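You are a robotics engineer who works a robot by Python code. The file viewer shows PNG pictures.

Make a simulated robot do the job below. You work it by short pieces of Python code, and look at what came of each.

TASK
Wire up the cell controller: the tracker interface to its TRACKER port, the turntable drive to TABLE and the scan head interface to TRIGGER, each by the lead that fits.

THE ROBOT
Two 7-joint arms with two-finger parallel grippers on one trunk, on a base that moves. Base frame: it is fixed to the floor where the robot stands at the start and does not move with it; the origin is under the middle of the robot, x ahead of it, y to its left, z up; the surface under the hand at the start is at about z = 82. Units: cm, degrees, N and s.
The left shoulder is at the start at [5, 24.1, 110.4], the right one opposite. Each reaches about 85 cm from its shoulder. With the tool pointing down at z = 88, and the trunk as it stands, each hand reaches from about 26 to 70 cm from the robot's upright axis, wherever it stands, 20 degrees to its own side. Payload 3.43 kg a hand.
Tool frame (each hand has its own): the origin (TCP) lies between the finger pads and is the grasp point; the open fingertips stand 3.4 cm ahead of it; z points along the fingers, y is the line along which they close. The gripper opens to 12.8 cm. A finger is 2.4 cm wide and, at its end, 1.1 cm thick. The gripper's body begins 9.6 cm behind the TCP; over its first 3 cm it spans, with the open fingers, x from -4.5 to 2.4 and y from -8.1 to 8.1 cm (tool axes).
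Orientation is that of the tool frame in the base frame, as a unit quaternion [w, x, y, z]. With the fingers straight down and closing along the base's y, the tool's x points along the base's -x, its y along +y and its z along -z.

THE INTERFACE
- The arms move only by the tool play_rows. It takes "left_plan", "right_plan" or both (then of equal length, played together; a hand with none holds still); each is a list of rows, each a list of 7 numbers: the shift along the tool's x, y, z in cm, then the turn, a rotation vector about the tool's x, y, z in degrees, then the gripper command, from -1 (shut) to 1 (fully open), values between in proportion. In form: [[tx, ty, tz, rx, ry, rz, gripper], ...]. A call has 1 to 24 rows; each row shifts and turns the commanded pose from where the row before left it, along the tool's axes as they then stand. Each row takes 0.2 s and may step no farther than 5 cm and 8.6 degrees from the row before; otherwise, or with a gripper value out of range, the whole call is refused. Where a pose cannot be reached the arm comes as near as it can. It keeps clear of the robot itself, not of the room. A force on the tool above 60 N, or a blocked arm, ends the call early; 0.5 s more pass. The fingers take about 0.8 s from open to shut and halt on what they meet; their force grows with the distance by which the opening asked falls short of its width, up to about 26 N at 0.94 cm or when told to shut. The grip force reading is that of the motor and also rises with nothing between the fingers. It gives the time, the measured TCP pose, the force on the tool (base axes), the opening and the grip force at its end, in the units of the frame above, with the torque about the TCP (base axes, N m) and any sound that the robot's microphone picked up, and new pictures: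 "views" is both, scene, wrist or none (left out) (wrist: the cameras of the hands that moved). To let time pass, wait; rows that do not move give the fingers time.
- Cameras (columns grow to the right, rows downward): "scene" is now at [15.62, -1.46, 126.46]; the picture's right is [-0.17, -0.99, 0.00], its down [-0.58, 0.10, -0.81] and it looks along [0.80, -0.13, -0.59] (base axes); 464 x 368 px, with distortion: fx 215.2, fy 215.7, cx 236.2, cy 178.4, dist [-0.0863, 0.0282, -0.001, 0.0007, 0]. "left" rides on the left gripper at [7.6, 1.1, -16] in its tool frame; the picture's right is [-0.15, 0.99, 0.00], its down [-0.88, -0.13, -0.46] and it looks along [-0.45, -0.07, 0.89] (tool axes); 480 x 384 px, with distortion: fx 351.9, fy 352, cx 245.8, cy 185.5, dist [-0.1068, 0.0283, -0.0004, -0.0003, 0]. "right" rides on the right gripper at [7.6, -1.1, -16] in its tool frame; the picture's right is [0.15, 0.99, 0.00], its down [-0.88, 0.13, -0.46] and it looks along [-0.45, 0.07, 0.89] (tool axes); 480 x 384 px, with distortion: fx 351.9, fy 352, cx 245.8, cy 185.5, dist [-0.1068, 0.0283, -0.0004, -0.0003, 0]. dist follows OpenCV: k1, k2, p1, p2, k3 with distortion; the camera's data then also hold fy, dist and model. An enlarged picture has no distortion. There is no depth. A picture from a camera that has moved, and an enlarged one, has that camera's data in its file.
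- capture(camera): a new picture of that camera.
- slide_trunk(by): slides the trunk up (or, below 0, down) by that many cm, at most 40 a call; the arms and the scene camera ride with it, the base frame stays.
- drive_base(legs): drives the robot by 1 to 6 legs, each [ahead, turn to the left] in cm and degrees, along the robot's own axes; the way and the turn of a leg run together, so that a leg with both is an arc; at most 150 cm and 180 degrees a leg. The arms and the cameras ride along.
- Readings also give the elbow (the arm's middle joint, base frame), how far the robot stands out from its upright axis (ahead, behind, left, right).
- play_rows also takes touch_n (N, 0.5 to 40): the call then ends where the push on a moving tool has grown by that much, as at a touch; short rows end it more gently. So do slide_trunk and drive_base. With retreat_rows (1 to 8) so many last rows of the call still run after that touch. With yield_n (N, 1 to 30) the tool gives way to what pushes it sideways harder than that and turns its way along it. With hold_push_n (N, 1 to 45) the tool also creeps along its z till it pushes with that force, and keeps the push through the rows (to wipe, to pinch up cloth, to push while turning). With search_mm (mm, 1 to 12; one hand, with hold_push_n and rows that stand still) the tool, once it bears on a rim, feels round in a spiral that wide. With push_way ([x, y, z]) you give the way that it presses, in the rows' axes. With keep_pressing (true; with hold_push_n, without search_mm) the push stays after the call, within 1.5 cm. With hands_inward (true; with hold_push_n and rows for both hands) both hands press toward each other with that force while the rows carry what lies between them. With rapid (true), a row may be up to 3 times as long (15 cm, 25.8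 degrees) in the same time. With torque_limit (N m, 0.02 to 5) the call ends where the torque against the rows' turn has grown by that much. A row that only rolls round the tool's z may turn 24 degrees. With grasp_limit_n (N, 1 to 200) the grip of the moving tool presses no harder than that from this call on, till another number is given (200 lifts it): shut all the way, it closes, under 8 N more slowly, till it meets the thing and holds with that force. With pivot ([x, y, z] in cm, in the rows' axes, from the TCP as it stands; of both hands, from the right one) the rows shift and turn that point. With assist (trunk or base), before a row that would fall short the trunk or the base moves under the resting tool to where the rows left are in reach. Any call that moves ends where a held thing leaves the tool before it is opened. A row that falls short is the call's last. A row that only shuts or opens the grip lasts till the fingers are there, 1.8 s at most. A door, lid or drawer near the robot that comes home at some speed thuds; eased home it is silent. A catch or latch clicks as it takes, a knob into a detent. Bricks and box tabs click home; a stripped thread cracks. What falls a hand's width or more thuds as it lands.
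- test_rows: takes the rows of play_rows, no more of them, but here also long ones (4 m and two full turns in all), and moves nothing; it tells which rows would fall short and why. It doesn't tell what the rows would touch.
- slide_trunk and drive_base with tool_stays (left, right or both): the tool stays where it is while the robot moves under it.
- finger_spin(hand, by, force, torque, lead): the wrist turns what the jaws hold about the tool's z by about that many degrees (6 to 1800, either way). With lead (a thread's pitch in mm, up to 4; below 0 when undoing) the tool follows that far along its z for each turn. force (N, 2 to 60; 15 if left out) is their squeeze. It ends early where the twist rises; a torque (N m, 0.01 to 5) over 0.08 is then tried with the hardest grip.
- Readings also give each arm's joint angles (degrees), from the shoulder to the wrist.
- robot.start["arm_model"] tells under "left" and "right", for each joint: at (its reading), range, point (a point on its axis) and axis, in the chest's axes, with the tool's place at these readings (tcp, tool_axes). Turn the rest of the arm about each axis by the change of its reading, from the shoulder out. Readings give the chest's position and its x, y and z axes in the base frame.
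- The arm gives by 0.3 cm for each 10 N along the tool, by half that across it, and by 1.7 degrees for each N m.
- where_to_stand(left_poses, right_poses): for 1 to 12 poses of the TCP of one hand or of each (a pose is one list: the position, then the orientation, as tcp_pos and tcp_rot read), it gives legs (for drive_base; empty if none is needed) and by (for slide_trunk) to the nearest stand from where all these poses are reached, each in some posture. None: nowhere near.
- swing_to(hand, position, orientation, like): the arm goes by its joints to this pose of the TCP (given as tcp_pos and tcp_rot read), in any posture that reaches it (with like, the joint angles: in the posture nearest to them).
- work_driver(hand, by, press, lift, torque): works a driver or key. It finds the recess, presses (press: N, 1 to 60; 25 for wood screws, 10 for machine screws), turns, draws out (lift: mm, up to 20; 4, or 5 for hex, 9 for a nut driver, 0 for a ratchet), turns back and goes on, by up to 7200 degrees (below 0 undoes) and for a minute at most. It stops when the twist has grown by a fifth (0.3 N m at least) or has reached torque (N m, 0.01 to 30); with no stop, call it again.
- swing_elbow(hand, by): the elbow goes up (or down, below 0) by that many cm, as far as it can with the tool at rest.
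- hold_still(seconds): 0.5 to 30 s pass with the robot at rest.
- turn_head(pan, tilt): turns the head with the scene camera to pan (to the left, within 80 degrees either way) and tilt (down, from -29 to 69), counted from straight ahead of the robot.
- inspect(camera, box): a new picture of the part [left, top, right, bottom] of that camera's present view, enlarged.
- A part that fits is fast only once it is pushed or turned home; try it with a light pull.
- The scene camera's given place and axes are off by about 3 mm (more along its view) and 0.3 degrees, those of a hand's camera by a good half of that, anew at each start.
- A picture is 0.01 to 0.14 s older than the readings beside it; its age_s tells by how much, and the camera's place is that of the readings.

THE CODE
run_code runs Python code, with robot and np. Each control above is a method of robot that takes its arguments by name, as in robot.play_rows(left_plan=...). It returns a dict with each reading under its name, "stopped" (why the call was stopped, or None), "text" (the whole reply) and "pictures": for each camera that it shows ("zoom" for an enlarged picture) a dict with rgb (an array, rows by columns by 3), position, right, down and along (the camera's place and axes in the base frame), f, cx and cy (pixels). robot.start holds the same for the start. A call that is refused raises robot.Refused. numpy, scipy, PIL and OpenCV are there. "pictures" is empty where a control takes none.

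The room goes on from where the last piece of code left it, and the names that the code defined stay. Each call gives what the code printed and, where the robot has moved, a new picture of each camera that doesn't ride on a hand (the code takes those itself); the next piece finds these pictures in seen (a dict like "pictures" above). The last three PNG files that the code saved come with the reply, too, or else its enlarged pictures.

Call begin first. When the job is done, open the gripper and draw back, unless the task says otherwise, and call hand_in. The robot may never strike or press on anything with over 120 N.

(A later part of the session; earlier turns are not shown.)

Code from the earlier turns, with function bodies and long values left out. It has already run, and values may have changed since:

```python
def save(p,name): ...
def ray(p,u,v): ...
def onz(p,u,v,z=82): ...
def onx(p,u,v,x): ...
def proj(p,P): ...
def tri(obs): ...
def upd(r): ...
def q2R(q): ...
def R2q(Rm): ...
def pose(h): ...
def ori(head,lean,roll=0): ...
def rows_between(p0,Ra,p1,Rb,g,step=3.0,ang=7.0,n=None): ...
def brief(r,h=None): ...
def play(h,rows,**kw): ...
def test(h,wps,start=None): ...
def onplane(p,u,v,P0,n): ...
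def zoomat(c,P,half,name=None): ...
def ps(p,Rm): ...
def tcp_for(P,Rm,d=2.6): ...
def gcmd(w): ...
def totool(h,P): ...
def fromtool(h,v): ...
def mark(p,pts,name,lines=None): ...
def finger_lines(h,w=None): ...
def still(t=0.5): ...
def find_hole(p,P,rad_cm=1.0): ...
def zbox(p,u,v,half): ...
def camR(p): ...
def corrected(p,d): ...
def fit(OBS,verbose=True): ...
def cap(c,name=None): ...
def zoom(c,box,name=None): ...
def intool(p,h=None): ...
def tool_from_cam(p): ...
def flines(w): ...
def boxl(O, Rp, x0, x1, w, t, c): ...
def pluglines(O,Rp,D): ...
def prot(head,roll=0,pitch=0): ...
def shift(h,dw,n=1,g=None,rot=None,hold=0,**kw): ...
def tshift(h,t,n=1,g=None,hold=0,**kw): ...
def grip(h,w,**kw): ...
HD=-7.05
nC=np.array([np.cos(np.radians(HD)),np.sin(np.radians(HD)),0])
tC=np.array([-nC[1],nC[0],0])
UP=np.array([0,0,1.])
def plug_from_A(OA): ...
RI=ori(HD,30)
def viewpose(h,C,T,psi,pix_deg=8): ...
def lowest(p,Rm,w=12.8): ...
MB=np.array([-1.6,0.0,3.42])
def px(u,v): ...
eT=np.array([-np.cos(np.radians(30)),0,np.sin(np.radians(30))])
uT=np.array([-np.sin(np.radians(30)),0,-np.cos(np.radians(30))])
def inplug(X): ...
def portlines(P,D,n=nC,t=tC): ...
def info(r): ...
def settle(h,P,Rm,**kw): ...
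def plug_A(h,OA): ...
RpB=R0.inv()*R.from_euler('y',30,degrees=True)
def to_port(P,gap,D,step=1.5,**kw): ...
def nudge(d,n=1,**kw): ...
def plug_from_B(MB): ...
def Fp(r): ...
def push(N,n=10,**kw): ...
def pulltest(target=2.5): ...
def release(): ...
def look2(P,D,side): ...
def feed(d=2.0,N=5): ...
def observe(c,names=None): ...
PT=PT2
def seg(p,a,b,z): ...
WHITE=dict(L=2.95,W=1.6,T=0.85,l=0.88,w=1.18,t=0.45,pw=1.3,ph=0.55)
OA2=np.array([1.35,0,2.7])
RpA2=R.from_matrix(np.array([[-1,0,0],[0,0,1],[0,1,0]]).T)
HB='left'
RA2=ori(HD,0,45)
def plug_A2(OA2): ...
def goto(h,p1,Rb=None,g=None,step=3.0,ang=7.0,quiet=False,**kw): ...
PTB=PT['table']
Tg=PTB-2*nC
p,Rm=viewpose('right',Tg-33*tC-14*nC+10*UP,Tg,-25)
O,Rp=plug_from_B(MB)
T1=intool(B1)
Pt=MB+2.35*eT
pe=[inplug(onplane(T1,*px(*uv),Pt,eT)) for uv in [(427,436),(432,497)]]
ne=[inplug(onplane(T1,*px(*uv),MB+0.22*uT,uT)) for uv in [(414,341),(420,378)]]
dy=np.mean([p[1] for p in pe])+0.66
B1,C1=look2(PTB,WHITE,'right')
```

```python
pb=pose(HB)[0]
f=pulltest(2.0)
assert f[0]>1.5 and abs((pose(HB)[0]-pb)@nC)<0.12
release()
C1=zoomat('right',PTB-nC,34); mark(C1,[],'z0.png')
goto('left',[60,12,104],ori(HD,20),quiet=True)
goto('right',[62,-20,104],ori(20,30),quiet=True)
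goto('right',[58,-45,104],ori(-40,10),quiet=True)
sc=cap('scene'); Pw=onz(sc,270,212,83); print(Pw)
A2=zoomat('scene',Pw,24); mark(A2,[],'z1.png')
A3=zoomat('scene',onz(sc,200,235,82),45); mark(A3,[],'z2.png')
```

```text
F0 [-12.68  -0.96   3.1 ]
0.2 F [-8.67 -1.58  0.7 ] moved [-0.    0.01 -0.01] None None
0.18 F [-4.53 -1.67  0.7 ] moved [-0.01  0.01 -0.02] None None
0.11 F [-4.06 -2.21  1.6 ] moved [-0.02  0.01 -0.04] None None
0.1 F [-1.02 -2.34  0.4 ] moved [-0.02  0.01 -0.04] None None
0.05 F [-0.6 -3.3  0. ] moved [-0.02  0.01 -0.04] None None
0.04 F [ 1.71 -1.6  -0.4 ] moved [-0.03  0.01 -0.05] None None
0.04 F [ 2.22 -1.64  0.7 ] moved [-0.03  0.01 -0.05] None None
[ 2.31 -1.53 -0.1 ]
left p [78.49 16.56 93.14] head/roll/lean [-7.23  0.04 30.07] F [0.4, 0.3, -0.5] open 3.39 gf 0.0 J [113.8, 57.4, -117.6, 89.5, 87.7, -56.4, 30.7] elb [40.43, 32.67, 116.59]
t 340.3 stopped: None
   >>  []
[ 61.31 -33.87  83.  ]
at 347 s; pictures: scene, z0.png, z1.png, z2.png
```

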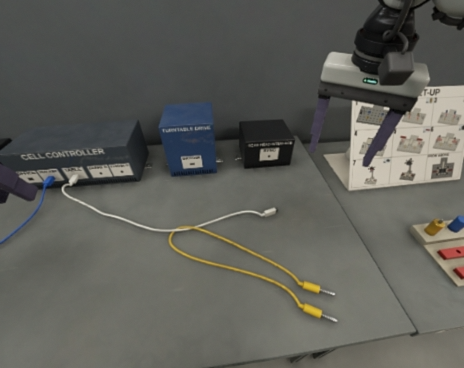

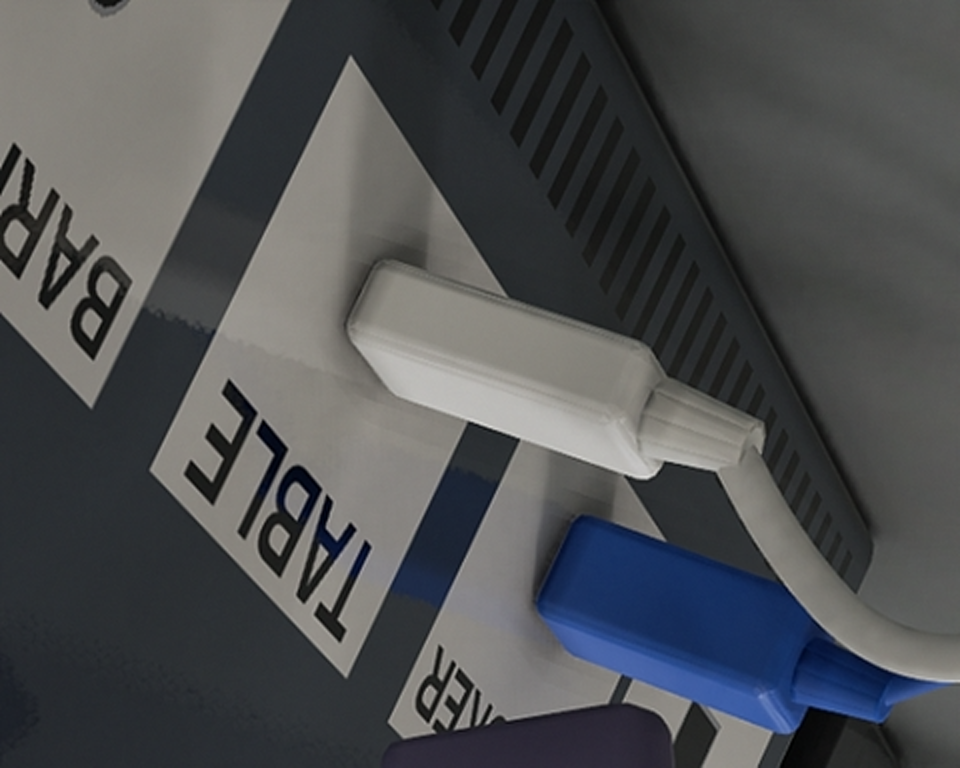

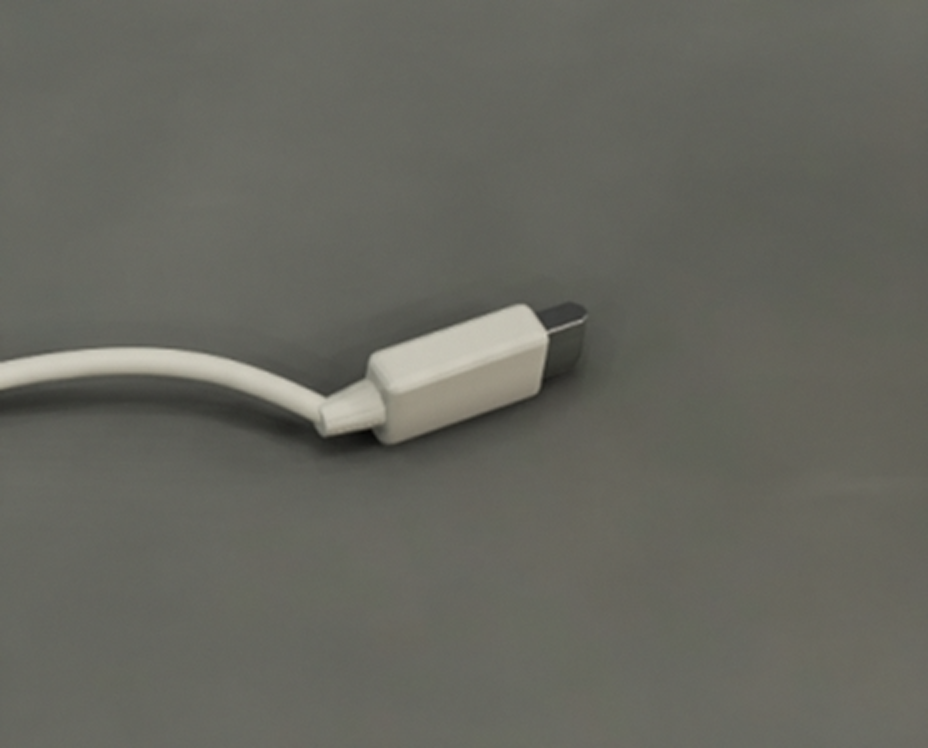

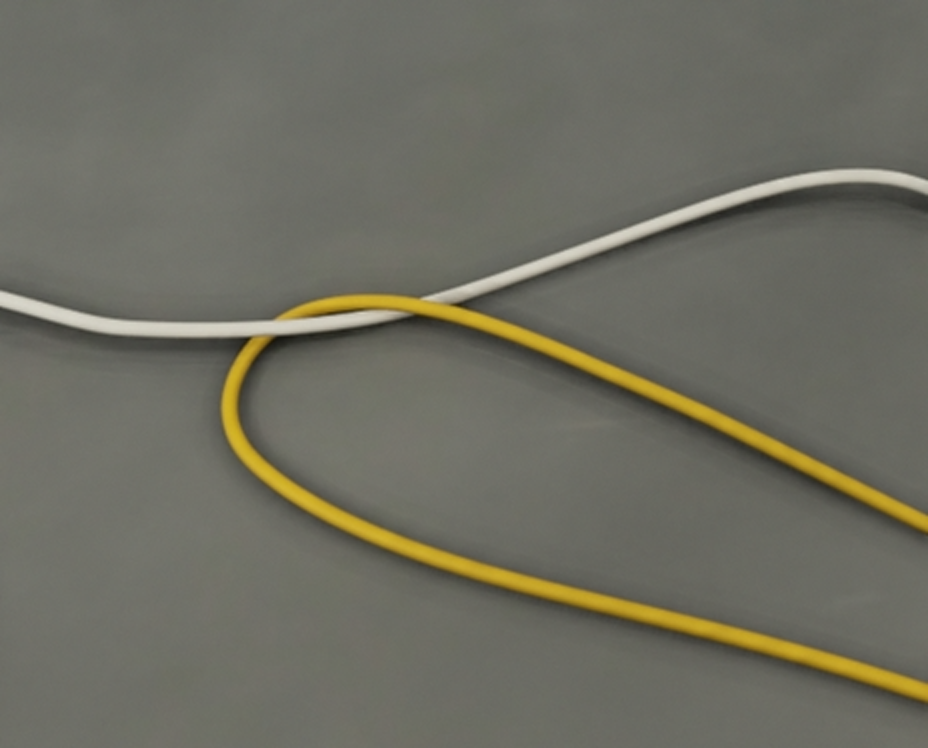

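```python
b,a,ln,hd=seg(A2,(380,373),(537,321),83.55); print(a,b,ln,hd)
ev=(a-b)/np.linalg.norm(a-b); P=a+1.4*ev
goto('right',[P[0],P[1],94],ori(hd,0),g=gcmd(2.2),quiet=True)
goto('right',[P[0],P[1],87.8],ori(hd,0),step=1.5)
still()
zt=pose('right')[0][2]-82.0
A1=zoomat('right',fromtool('right',[1.8,0,5]),55); T1=intool(A1); mark(T1,[],'z0.png',flines(2.2)+pluglines([1.35,0,zt-0.8],RpA2,WHITE))
```

```text
[ 61.55 -35.24  83.55] [ 61.14 -32.39  83.55] 2.875868187206533 -81.89302334675016
right p [ 61.91 -36.34  87.68] head/roll/lean [-81.81   0.    -0.  ] F [-0.1, 0.9, 0.8] open 2.26 gf 0.0 J [108.1, 36.0, -112.4, 95.6, -76.3, 77.4, -47.1] elb [41.84, -57.98, 117.52]
t 350.8 stopped: None
at 351 s; pictures: scene, z0.png
```

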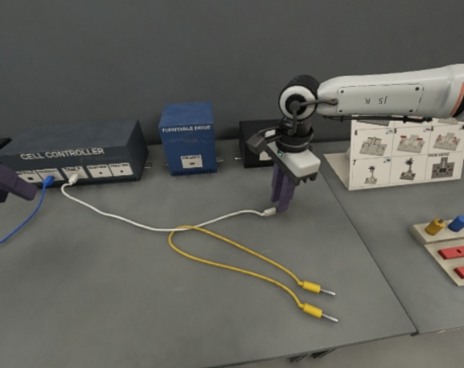

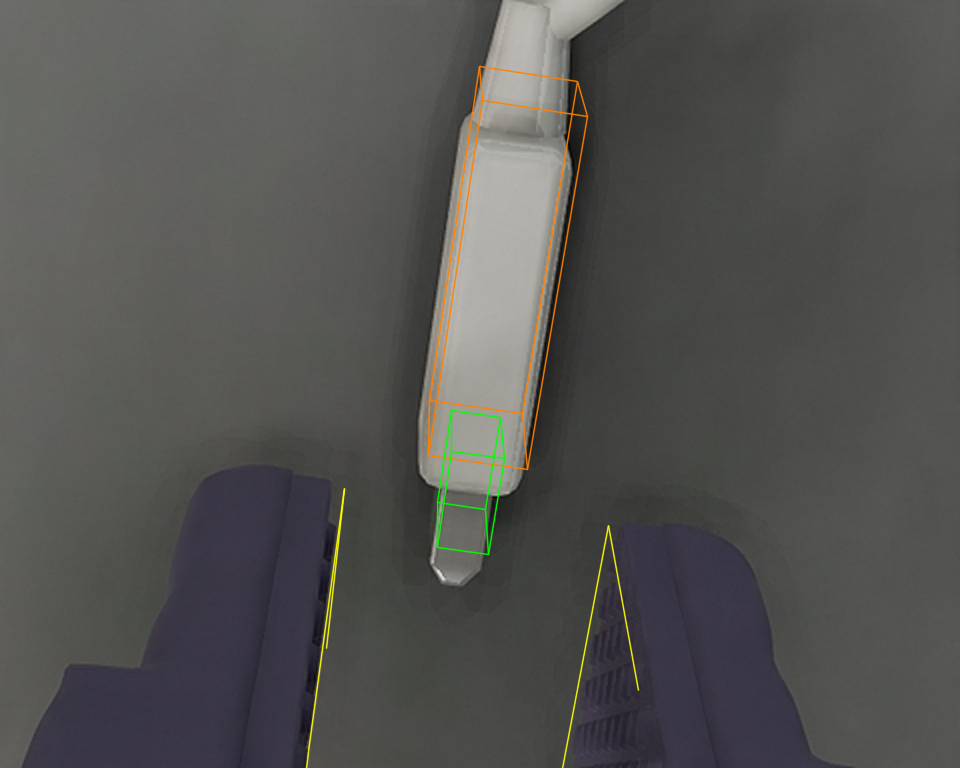

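```python
tshift('right',[-0.38,-0.03,0.3],1)
r=tshift('right',[0,0,2.6],16,touch_n=3); brief(r,'right')
tshift('right',[0,0,-0.12],1); brief(still(),'right')
A1=zoomat('right',fromtool('right',[1.6,0,2.7]),50); T1=intool(A1); mark(T1,[],'z0.png',flines(2.2)+pluglines(OA2,RpA2,WHITE))
```

```text
right p [ 61.78 -36.72  85.48] head/roll/lean [-81.81   0.    -0.  ] F [0.5, 0.0, -0.6] open 2.26 gf 0.0 J [105.6, 36.3, -113.4, 95.7, -78.5, 75.1, -47.1] elb [42.04, -58.32, 116.2]
t 355.2 stopped: stopped in row 15 (right hand): the force on the tool changed by as much as was asked; the commanded pose now lies on the row's line, as far along as the tool got
right p [ 61.92 -36.72  85.54] head/roll/lean [-81.81   0.16   0.01] F [0.5, 0.6, -0.4] open 2.26 gf 0.1 J [105.7, 36.4, -113.3, 95.8, -78.5, 75.2, -47.1] elb [41.91, -58.01, 116.28]
t 356.2 stopped: None
at 356 s; pictures: scene, z0.png
```

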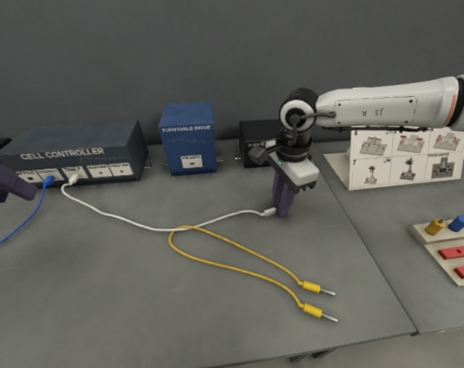

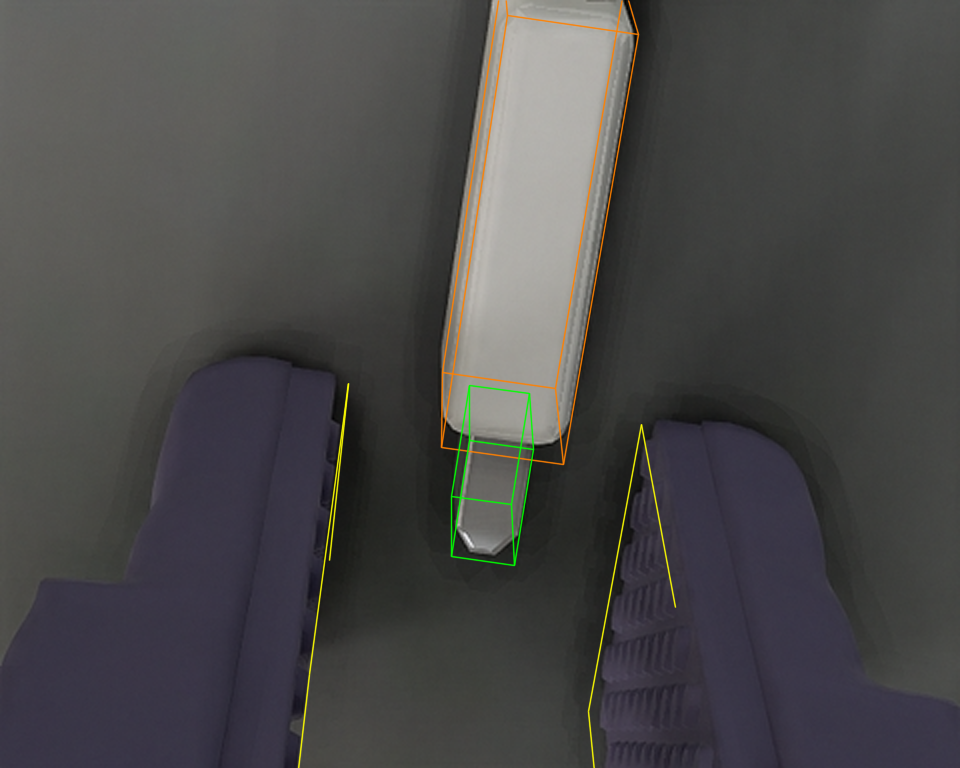

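```python
tshift('right',[0.06,0.0,0],1,hold=1)
grip('right',1.1)
r=grip('right',0); brief(r,'right'); assert 0.25<r['right_opening']<0.5
tshift('right',[0,0,-4],6)
HO=np.array([65,-19,94.])
goto('right',[66,-28,94],ori(-45,0,10),step=2,ang=5,quiet=True)
goto('right',HO-RA2.apply(OA2),RA2,step=2,ang=5)
still()
O,Rp=plug_A2(OA2); print(O,Rp.as_euler('ZYX',degrees=True))
RB2=Rp*RpB.inv(); pB=O-RB2.apply(MB)
goto('left',pB-RB2.apply([0,0,12])+np.array([3,0,0]),RB2,g=gcmd(3.2),quiet=True)
goto('left',pB-RB2.apply([0,0,3.5]),RB2,step=1.5)
still(); O,Rp=plug_A2(OA2)
B1=zoomat('left',O-1.0*nC,62); mark(B1,[],'z0.png',pluglines(O,Rp,WHITE)+finger_lines('left'))
A1=zoomat('right',O-1.5*nC,90); mark(intool(A1),[],'z1.png',pluglines(OA2,RpA2,WHITE))
```

```text
right p [ 61.93 -36.58  85.54] head/roll/lean [-81.81   0.16   0.01] F [0.4, -0.4, 0.7] open 0.34 gf 25.7 J [105.7, 36.2, -113.3, 95.7, -78.4, 75.2, -47.0] elb [41.88, -58.17, 116.25]
t 357.9 stopped: None
right p [ 65.96 -20.79  95.92] head/roll/lean [-7.32 45.   -0.3 ] F [0.4, -0.1, -0.9] open 0.34 gf 26.2 J [89.1, 37.1, -84.2, 89.8, -62.7, 59.1, -131.1] elb [42.75, -58.77, 110.01]
t 364.4 stopped: None
[ 65.02 -18.81  94.01] [ -7.07   0.3  -45.26]
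left p [ 60.6  -14.78  97.62] head/roll/lean [ -6.75 -45.11  29.52] F [0.0, 0.8, 0.2] open 3.2 gf 0.0 J [113.8, 49.9, -112.4, 128.5, 67.5, -31.6, 105.1] elb [43.24, 29.28, 118.08]
t 368.4 stopped: None
at 369 s; pictures: scene, z0.png, z1.png
```

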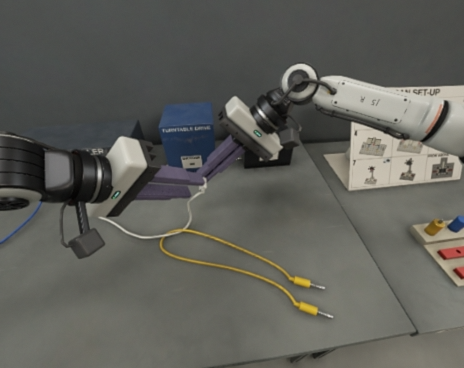

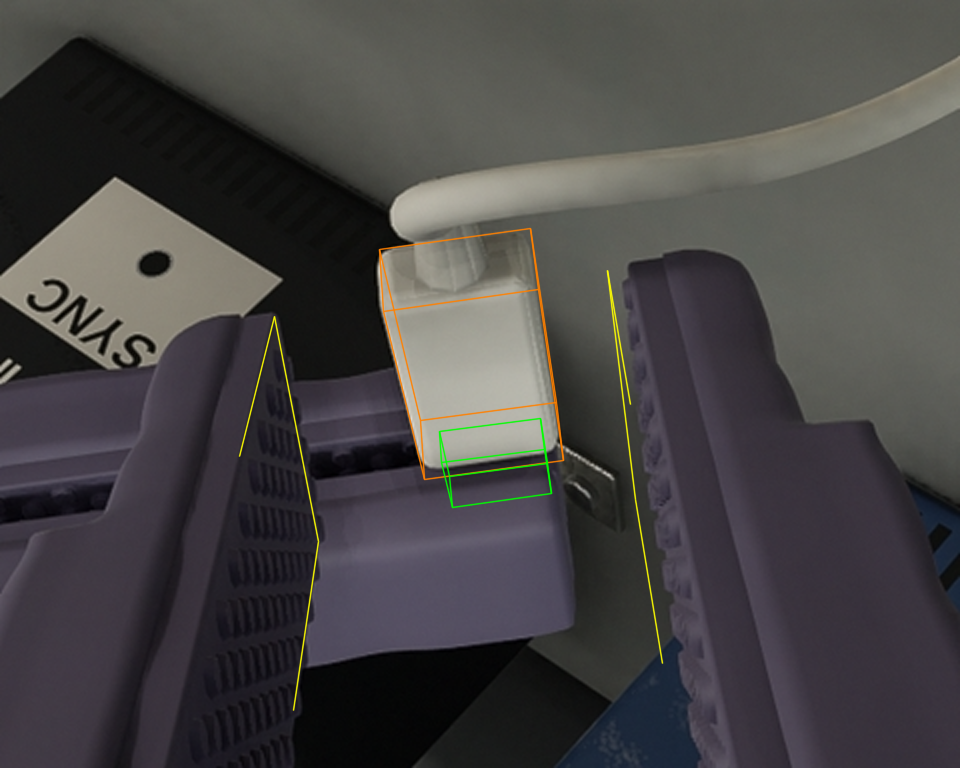

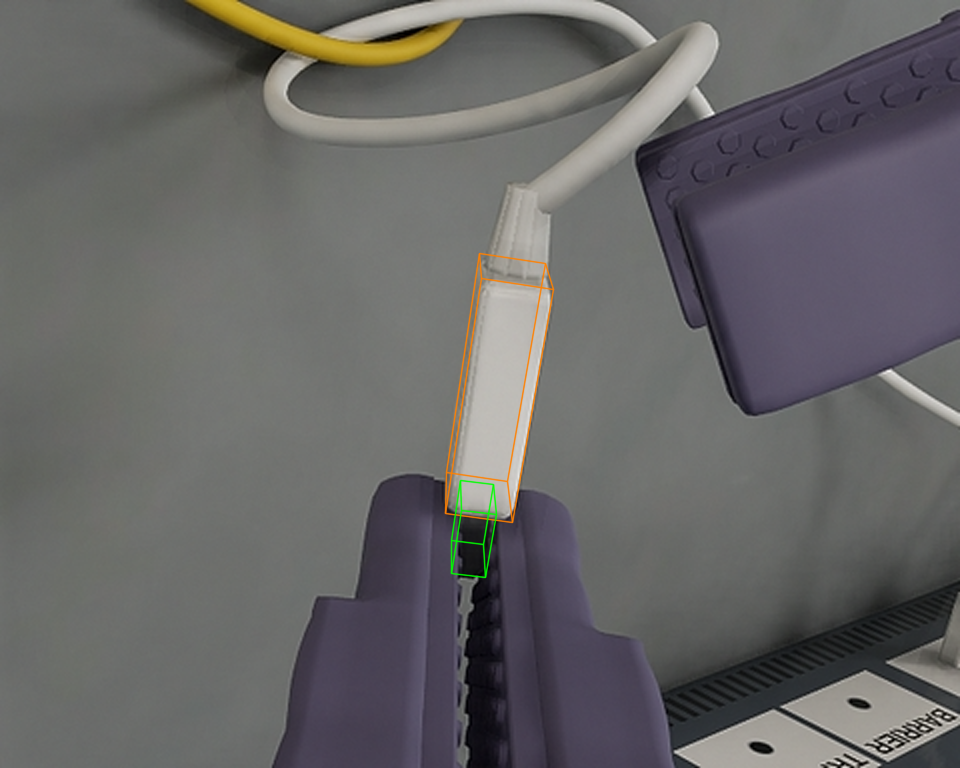

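```python
r=tshift('left',[0,0,3.55],6,touch_n=4); brief(r,'left')
still(); O,Rp=plug_A2(OA2); print(totool('left',O))
B1=zoomat('left',O-1.0*nC,55); mark(intool(B1),[],'z0.png',pluglines(MB,RpB,WHITE)+flines(3.2))
A1=zoomat('right',O-1.5*nC,70); mark(A1,[],'z1.png')
```

```text
left p [ 62.08 -17.15  95.38] head/roll/lean [ -6.69 -45.13  29.38] F [-0.1, -0.9, 0.1] open 3.2 gf 0.0 J [108.3, 44.4, -111.0, 124.0, 61.1, -31.3, 109.4] elb [45.54, 27.25, 116.75]
t 370.8 stopped: None
[-1.8   0.03  3.19]
at 371 s; pictures: scene, z0.png, z1.png
```

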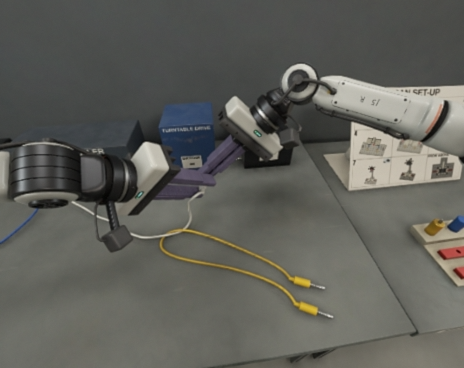

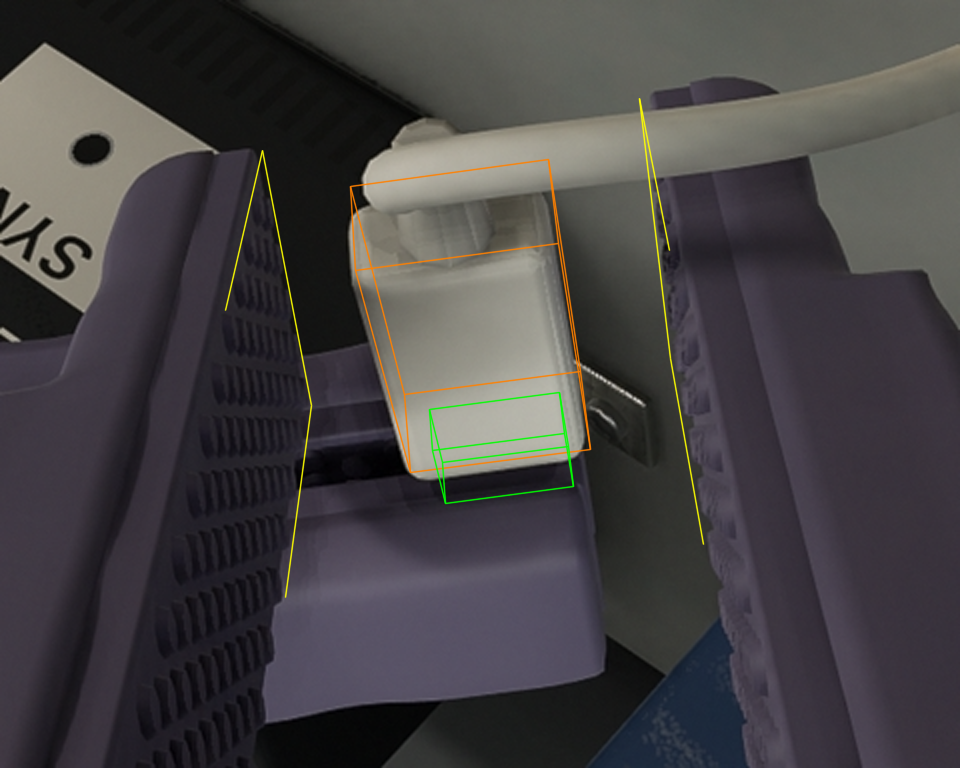

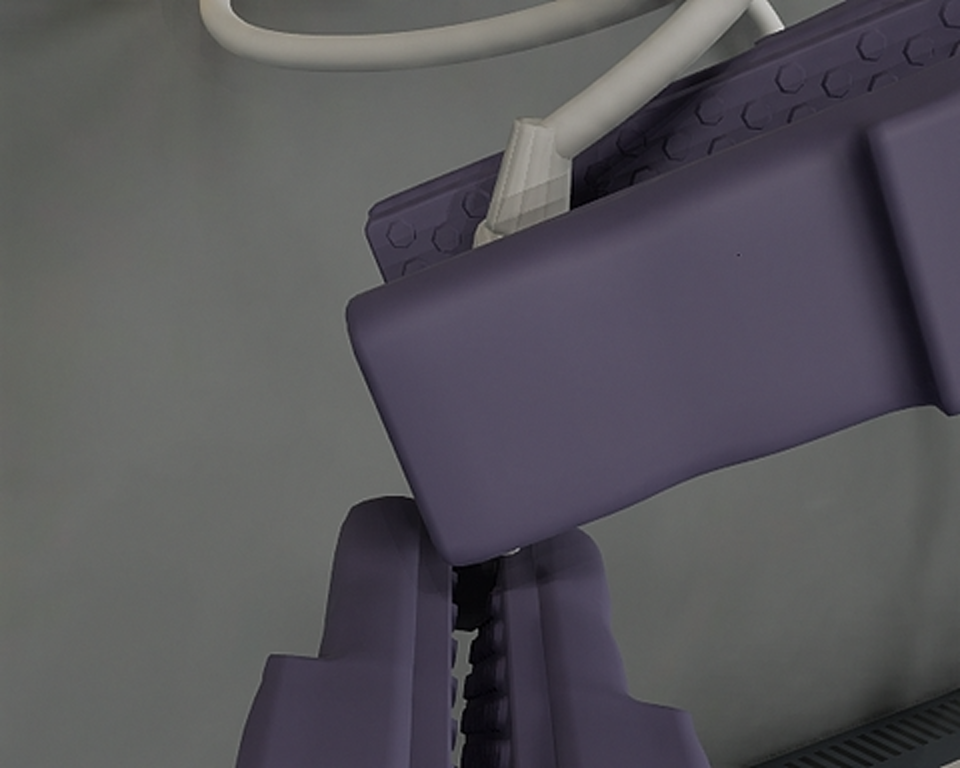

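```python
grip('left',2.0)
r=grip('left',0); brief(r)
assert 1.2<r['left_opening']<1.7
MB0=MB.copy(); MB=np.array([-1.72,0,3.33])
grip('right',2.2)
tshift('right',[-1.5,0,-1.0],2)
tshift('right',[-1,0,-8],4)
goto('right',[56,-40,104],ori(HD,20,10),g=gcmd(9),quiet=True)
PE=PT['encoder']
goto('left',[68,-16,92],RI,step=1.5,ang=5,quiet=True)
to_port(PE,3.0,WHITE)
Tg=PE-2*nC
for psi in (-20,-40):
    p,Rm=viewpose('right',Tg-27*tC-17*nC+10*UP,Tg,psi)
    r=robot.test_rows(right_plan=rows_between(*pose('right'),p,Rm,1,n=4))
    print(psi,p,lowest(p,Rm,9),'wrist',p+Rm.apply([0,0,-23.6]),r['text'][:140])
still();O,Rp=plug_from_B(MB)
B1=zoomat('left',(O+PE)/2,55); mark(intool(B1),[],'z1.png',pluglines(MB,RpB,WHITE))
B2=zoomat('left',PE,130); mark(B2,[],'z2.png',[(PE+a*UP-12*tC,PE+a*UP+12*tC,(255,0,0)) for a in (-4.42,-1.5,2.7)])
```

```text
left p [ 62.07 -17.17  95.4 ] head/roll/lean [ -6.69 -45.13  29.38] F [-0.4, -1.1, 0.9] open 1.51 gf 25.8 J [108.3, 44.4, -111.0, 124.0, 61.1, -31.2, 109.4] elb [45.54, 27.25, 116.75]
right p [ 66.15 -20.86  95.92] head/roll/lean [-7.37 44.73 -0.43] F [-0.4, 0.4, -0.4] open 0.34 gf 26.4 J [90.0, 36.8, -85.4, 89.6, -62.1, 58.8, -131.2] elb [42.68, -58.23, 110.32]
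t 372.9 stopped: None
left p [ 73.78 -16.09  88.32] head/roll/lean [-6.9  -0.04 30.19] F [0.0, -0.6, -0.8] open 1.51 gf 26.1 J [112.0, 10.9, -121.8, 88.2, 81.8, -55.3, 79.8] elb [50.56, 10.65, 120.54]
t 382.1 stopped: None
-20 [ 68.84 -27.61  93.36] (array([ 49.42, -46.84,  89.27]), array([ 75.45, -21.64, 112.12])) wrist [ 54.62 -40.74 106.87] every row is in reach
-40 [ 68.23 -27.27  92.96] (array([ 47.92, -46.21,  87.47]), array([ 74.67, -22.14, 111.38])) wrist [ 51.98 -39.27 105.17] every row is in reach
at 383 s; pictures: scene, z1.png, z2.png
```

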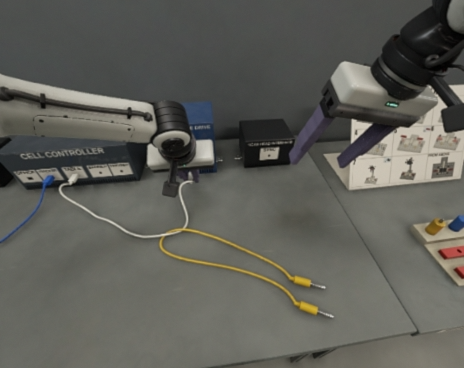

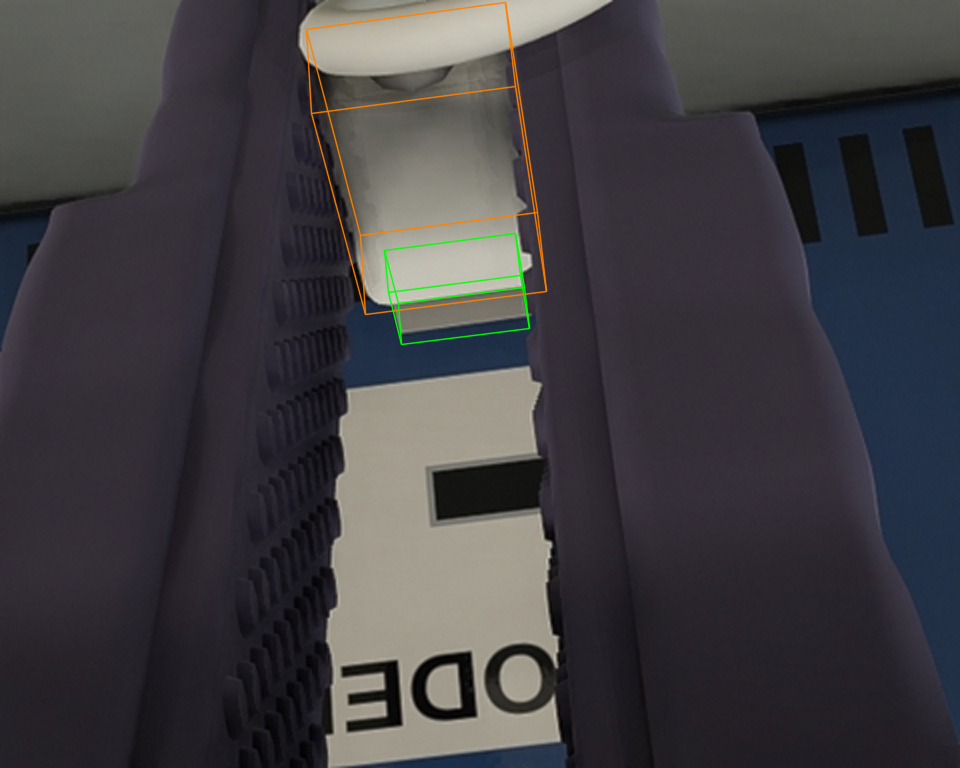

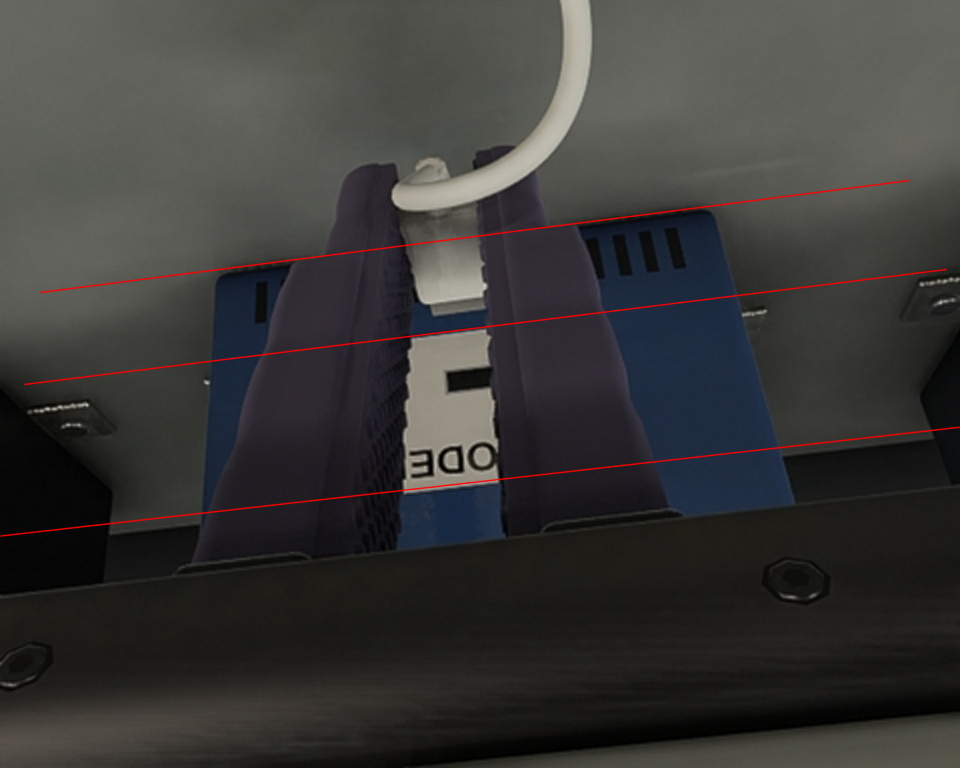

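```python
p,Rm=viewpose('right',Tg-34*tC-19*nC+11*UP,Tg,-25)
print(p,lowest(p,Rm,9),'wrist',p+Rm.apply([0,0,-23.6])); test('right',[(p+5*UP-3*nC,Rm),(p,Rm)])
goto('right',p+5*UP-3*nC,Rm,quiet=True); goto('right',p,Rm,quiet=True)
nudge([1.8,0.1,0.0],4)
B1,C1=look2(PE,WHITE,'right')
```

```text
[ 65.15 -33.65  94.77] (array([ 46.11, -53.45,  90.34]), array([ 71.76, -27.9 , 113.11])) wrist [ 50.88 -47.5  107.47]
right hand would fall short: row 1, 2 (row 1: joint 3, 7 at its end (1 is at the shoulder); short by 0.4 cm and 4.0 degrees; another posture of the arm reaches the last pose; with assist the robot looks for a place from which the rows are in reach)
  ERR 1.11 8.46
   >>  []
port by readings [2.1  0.13 0.12]
at 388 s; pictures: scene, z1.png, z0.png
```

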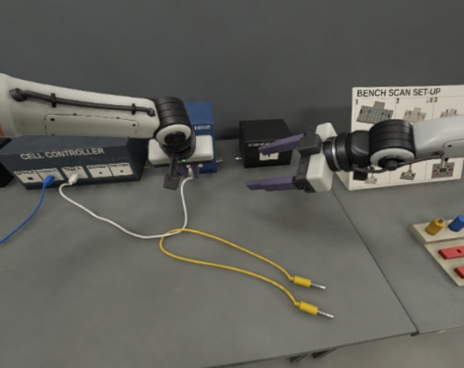

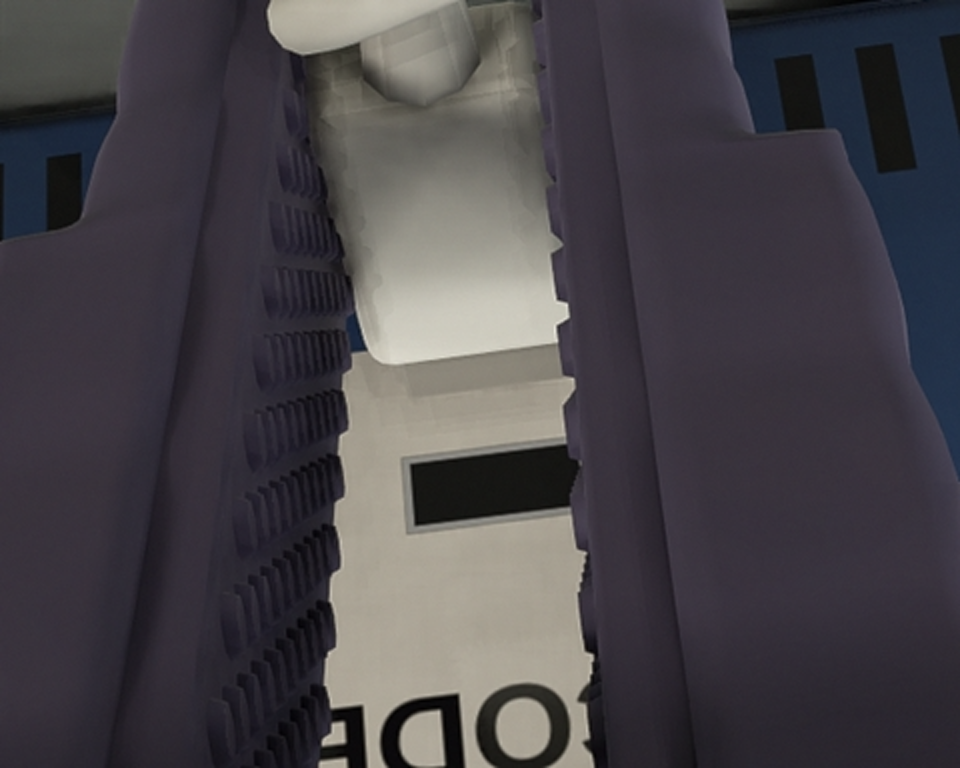

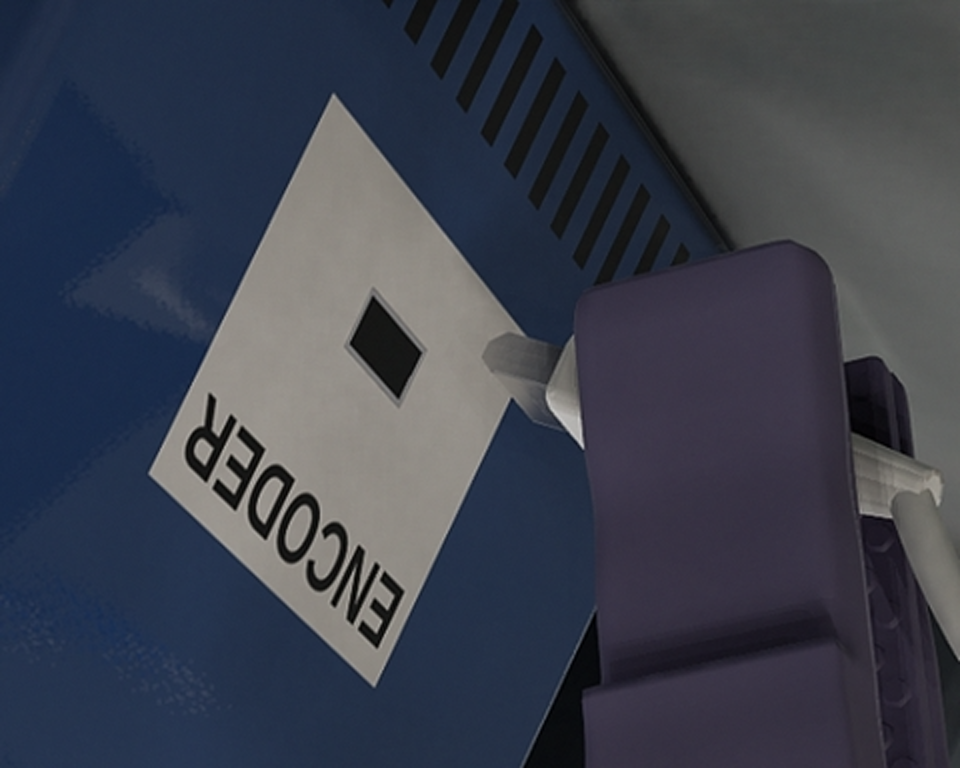

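```python
T1=intool(B1); Pt=MB+2.2*eT
pe=[inplug(onplane(T1,*px(*uv),Pt,eT)) for uv in [(411,464),(416,526)]]; print(pe)
dy=np.mean([p[1] for p in pe])+0.66; print(dy)
Pn=PE-0.65*tC
for n,uv in dict(nb=(508,331),nt=(492,370),pb=(374,295),pt=(349,343)).items(): print(n,(onplane(C1,*px(*uv),Pn+(0.06*tC if n[0]=='n' else 0),tC)-PE)@np.array([nC,tC,UP]).T)
assert abs(dy)<0.3
nudge([0.6,dy,0.07],1)
feed(1.75)
B1,C1=look2(PE,WHITE,'right')
```

```text
[array([ 2.2 , -0.73, -0.13]), array([ 2.2 , -0.73,  0.44])]
-0.06749639005826336
nb [-1.41 -0.59 -0.58]
nt [-1.44 -0.59 -0.14]
pb [ 0.17 -0.65 -0.54]
pt [ 0.19 -0.65  0.03]
stopped in row 11 (left hand): the force on the tool changed by as much as was asked; the commanded pose now lies on the row's line, as far along as the tool got None
F [ 0.02 -0.2  -0.4 ] moved [ 1.03 -0.13  0.08]
port by readings [0.6  0.27 0.02]
at 393 s; pictures: scene, z1.png, z0.png
```

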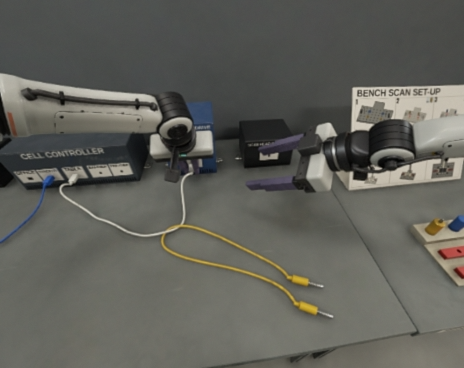

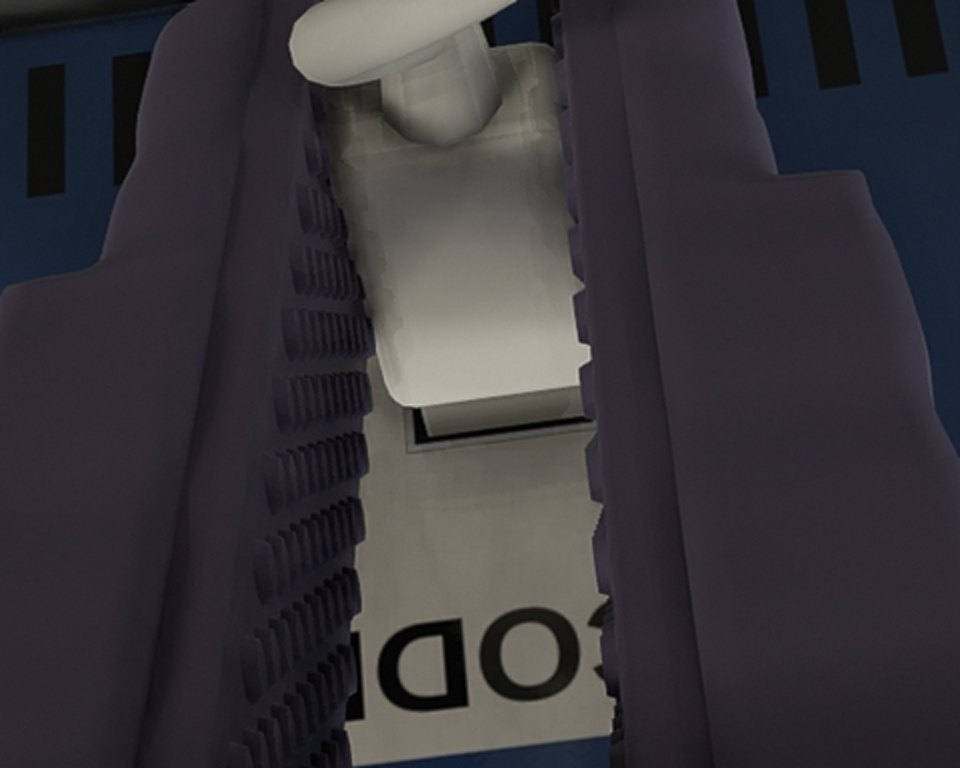

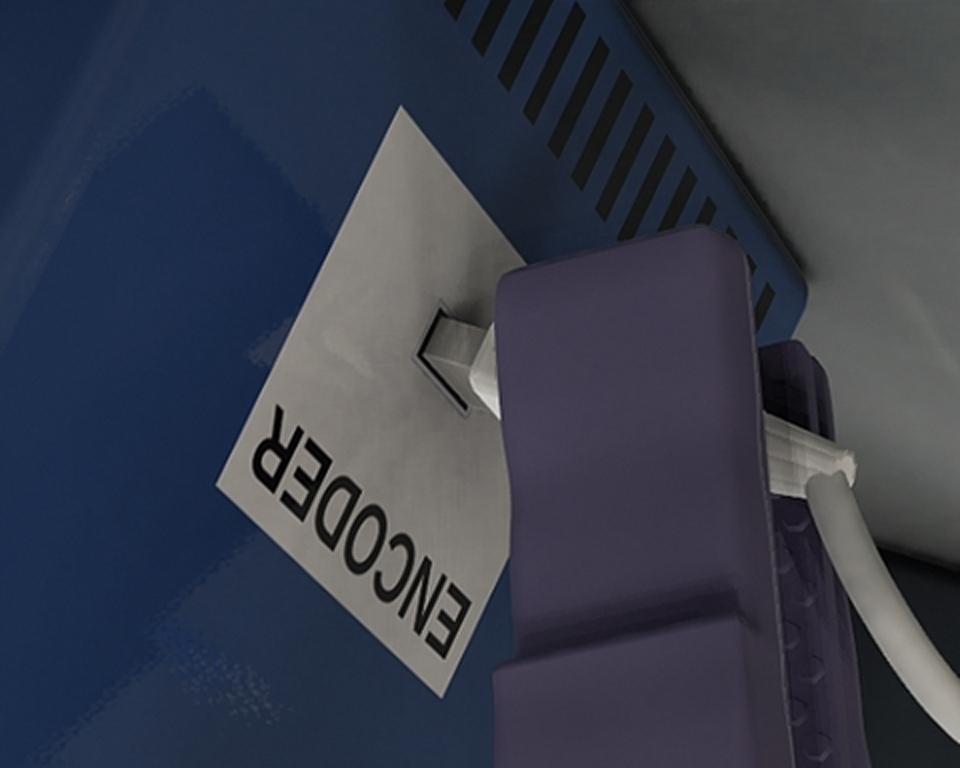

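```python
r=push(14,12)
B1,C1=look2(PE,WHITE,'right')
```

```text
left p [ 77.84 -16.62  88.37] head/roll/lean [-7.01 -0.05 29.5 ] F [-14.0, 3.0, 4.6] open 1.51 gf 25.9 J [107.4, 8.1, -119.3, 75.0, 85.9, -56.0, 68.6] elb [51.68, 8.79, 118.42]
t 395.3 stopped: None
   >> heard: snap [('heard', 'snap')]
moved [ 0.69  0.14 -0.05]
port by readings [-0.07  0.13  0.1 ]
at 396 s; pictures: scene, z1.png, z0.png
```

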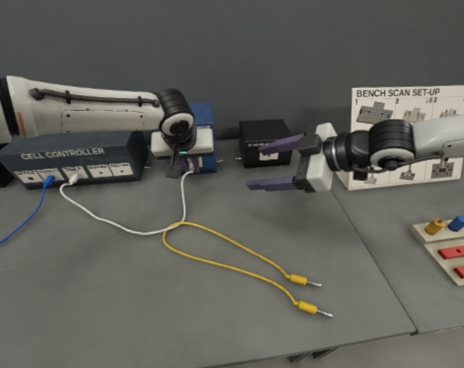

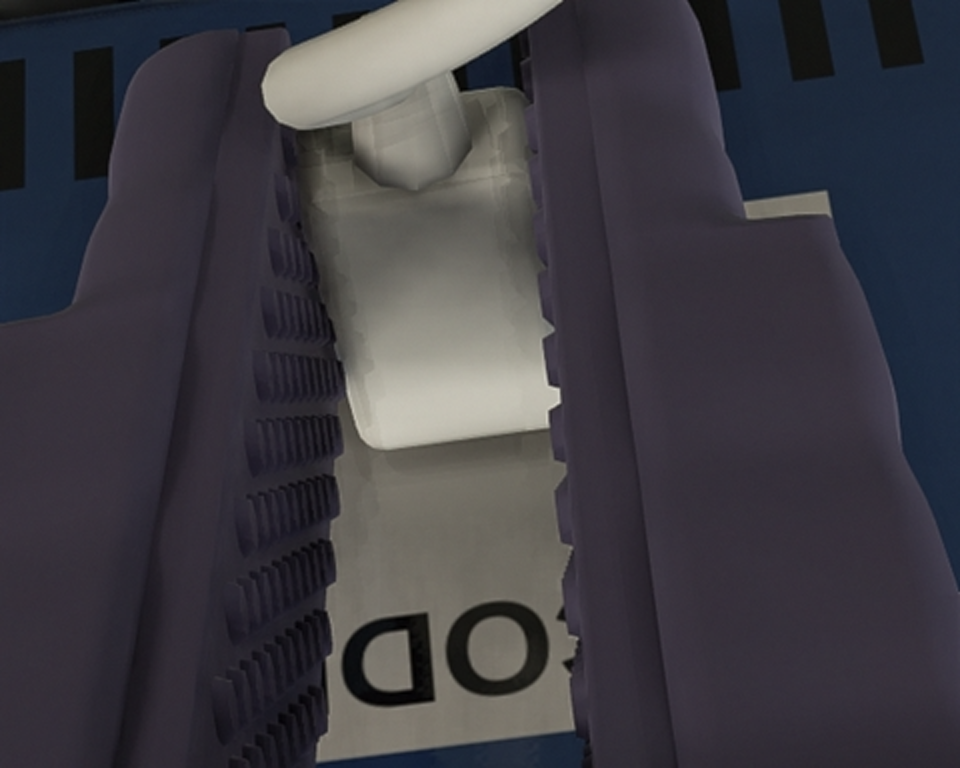

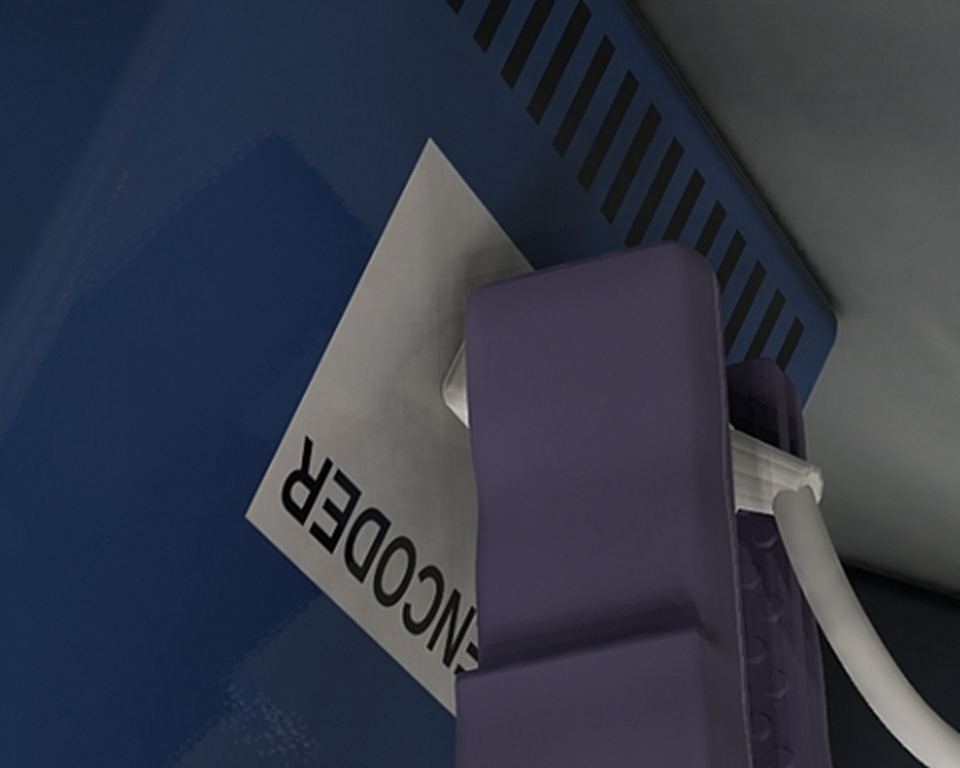

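```python
pb=pose(HB)[0]
f=pulltest(2.0)
assert f[0]>1.5 and abs((pose(HB)[0]-pb)@nC)<0.12
release()
C1=zoomat('right',PE-nC,34); mark(C1,[],'z0.png')
goto('left',[66,-8,102],RI,quiet=True)
goto('left',[58,12,104],ori(HD,20),quiet=True)
goto('right',[56,-38,104],ori(10,25),quiet=True)
goto('right',[54,-48,104],ori(-40,10),quiet=True)
sc=cap('scene'); Py=onz(sc,305,293,82.7); print(Py)
A2=zoomat('scene',Py,32); mark(A2,[],'z1.png')
A3=zoomat('scene',onz(sc,185,228,82),45); mark(A3,[],'z2.png')
```

```text
F0 [-15.19   0.64   4.3 ]
0.2 F [-9.78  1.71  2.6 ] moved [-0.01 -0.01 -0.01] None None
0.2 F [-7.01  0.44  2.4 ] moved [-0.01 -0.   -0.02] None None
0.15 F [-4.18  0.39 -0.1 ] moved [-0.01 -0.   -0.02] None None
0.1 F [-3.26 -1.31 -0.2 ] moved [-0.02  0.01 -0.02] None None
0.09 F [ 0.85 -2.01  0.  ] moved [-0.02  0.02 -0.03] None None
0.04 F [ 1.51 -3.24 -0.5 ] moved [-0.02  0.02 -0.04] None None
0.04 F [ 2.55 -3.51  0.1 ] moved [-0.02  0.02 -0.04] None None
[-0.44 -2.17  1.5 ]
left p [ 75.26 -16.22  92.79] head/roll/lean [-7.21 -0.32 30.1 ] F [-0.3, 0.3, 0.1] open 3.41 gf 0.1 J [113.7, 11.6, -117.6, 83.9, 86.8, -59.1, 72.1] elb [50.4, 11.23, 121.54]
t 405.6 stopped: None
   >>  []
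[ 41.41 -33.57  82.7 ]
at 414 s; pictures: scene, z0.png, z1.png, z2.png
```

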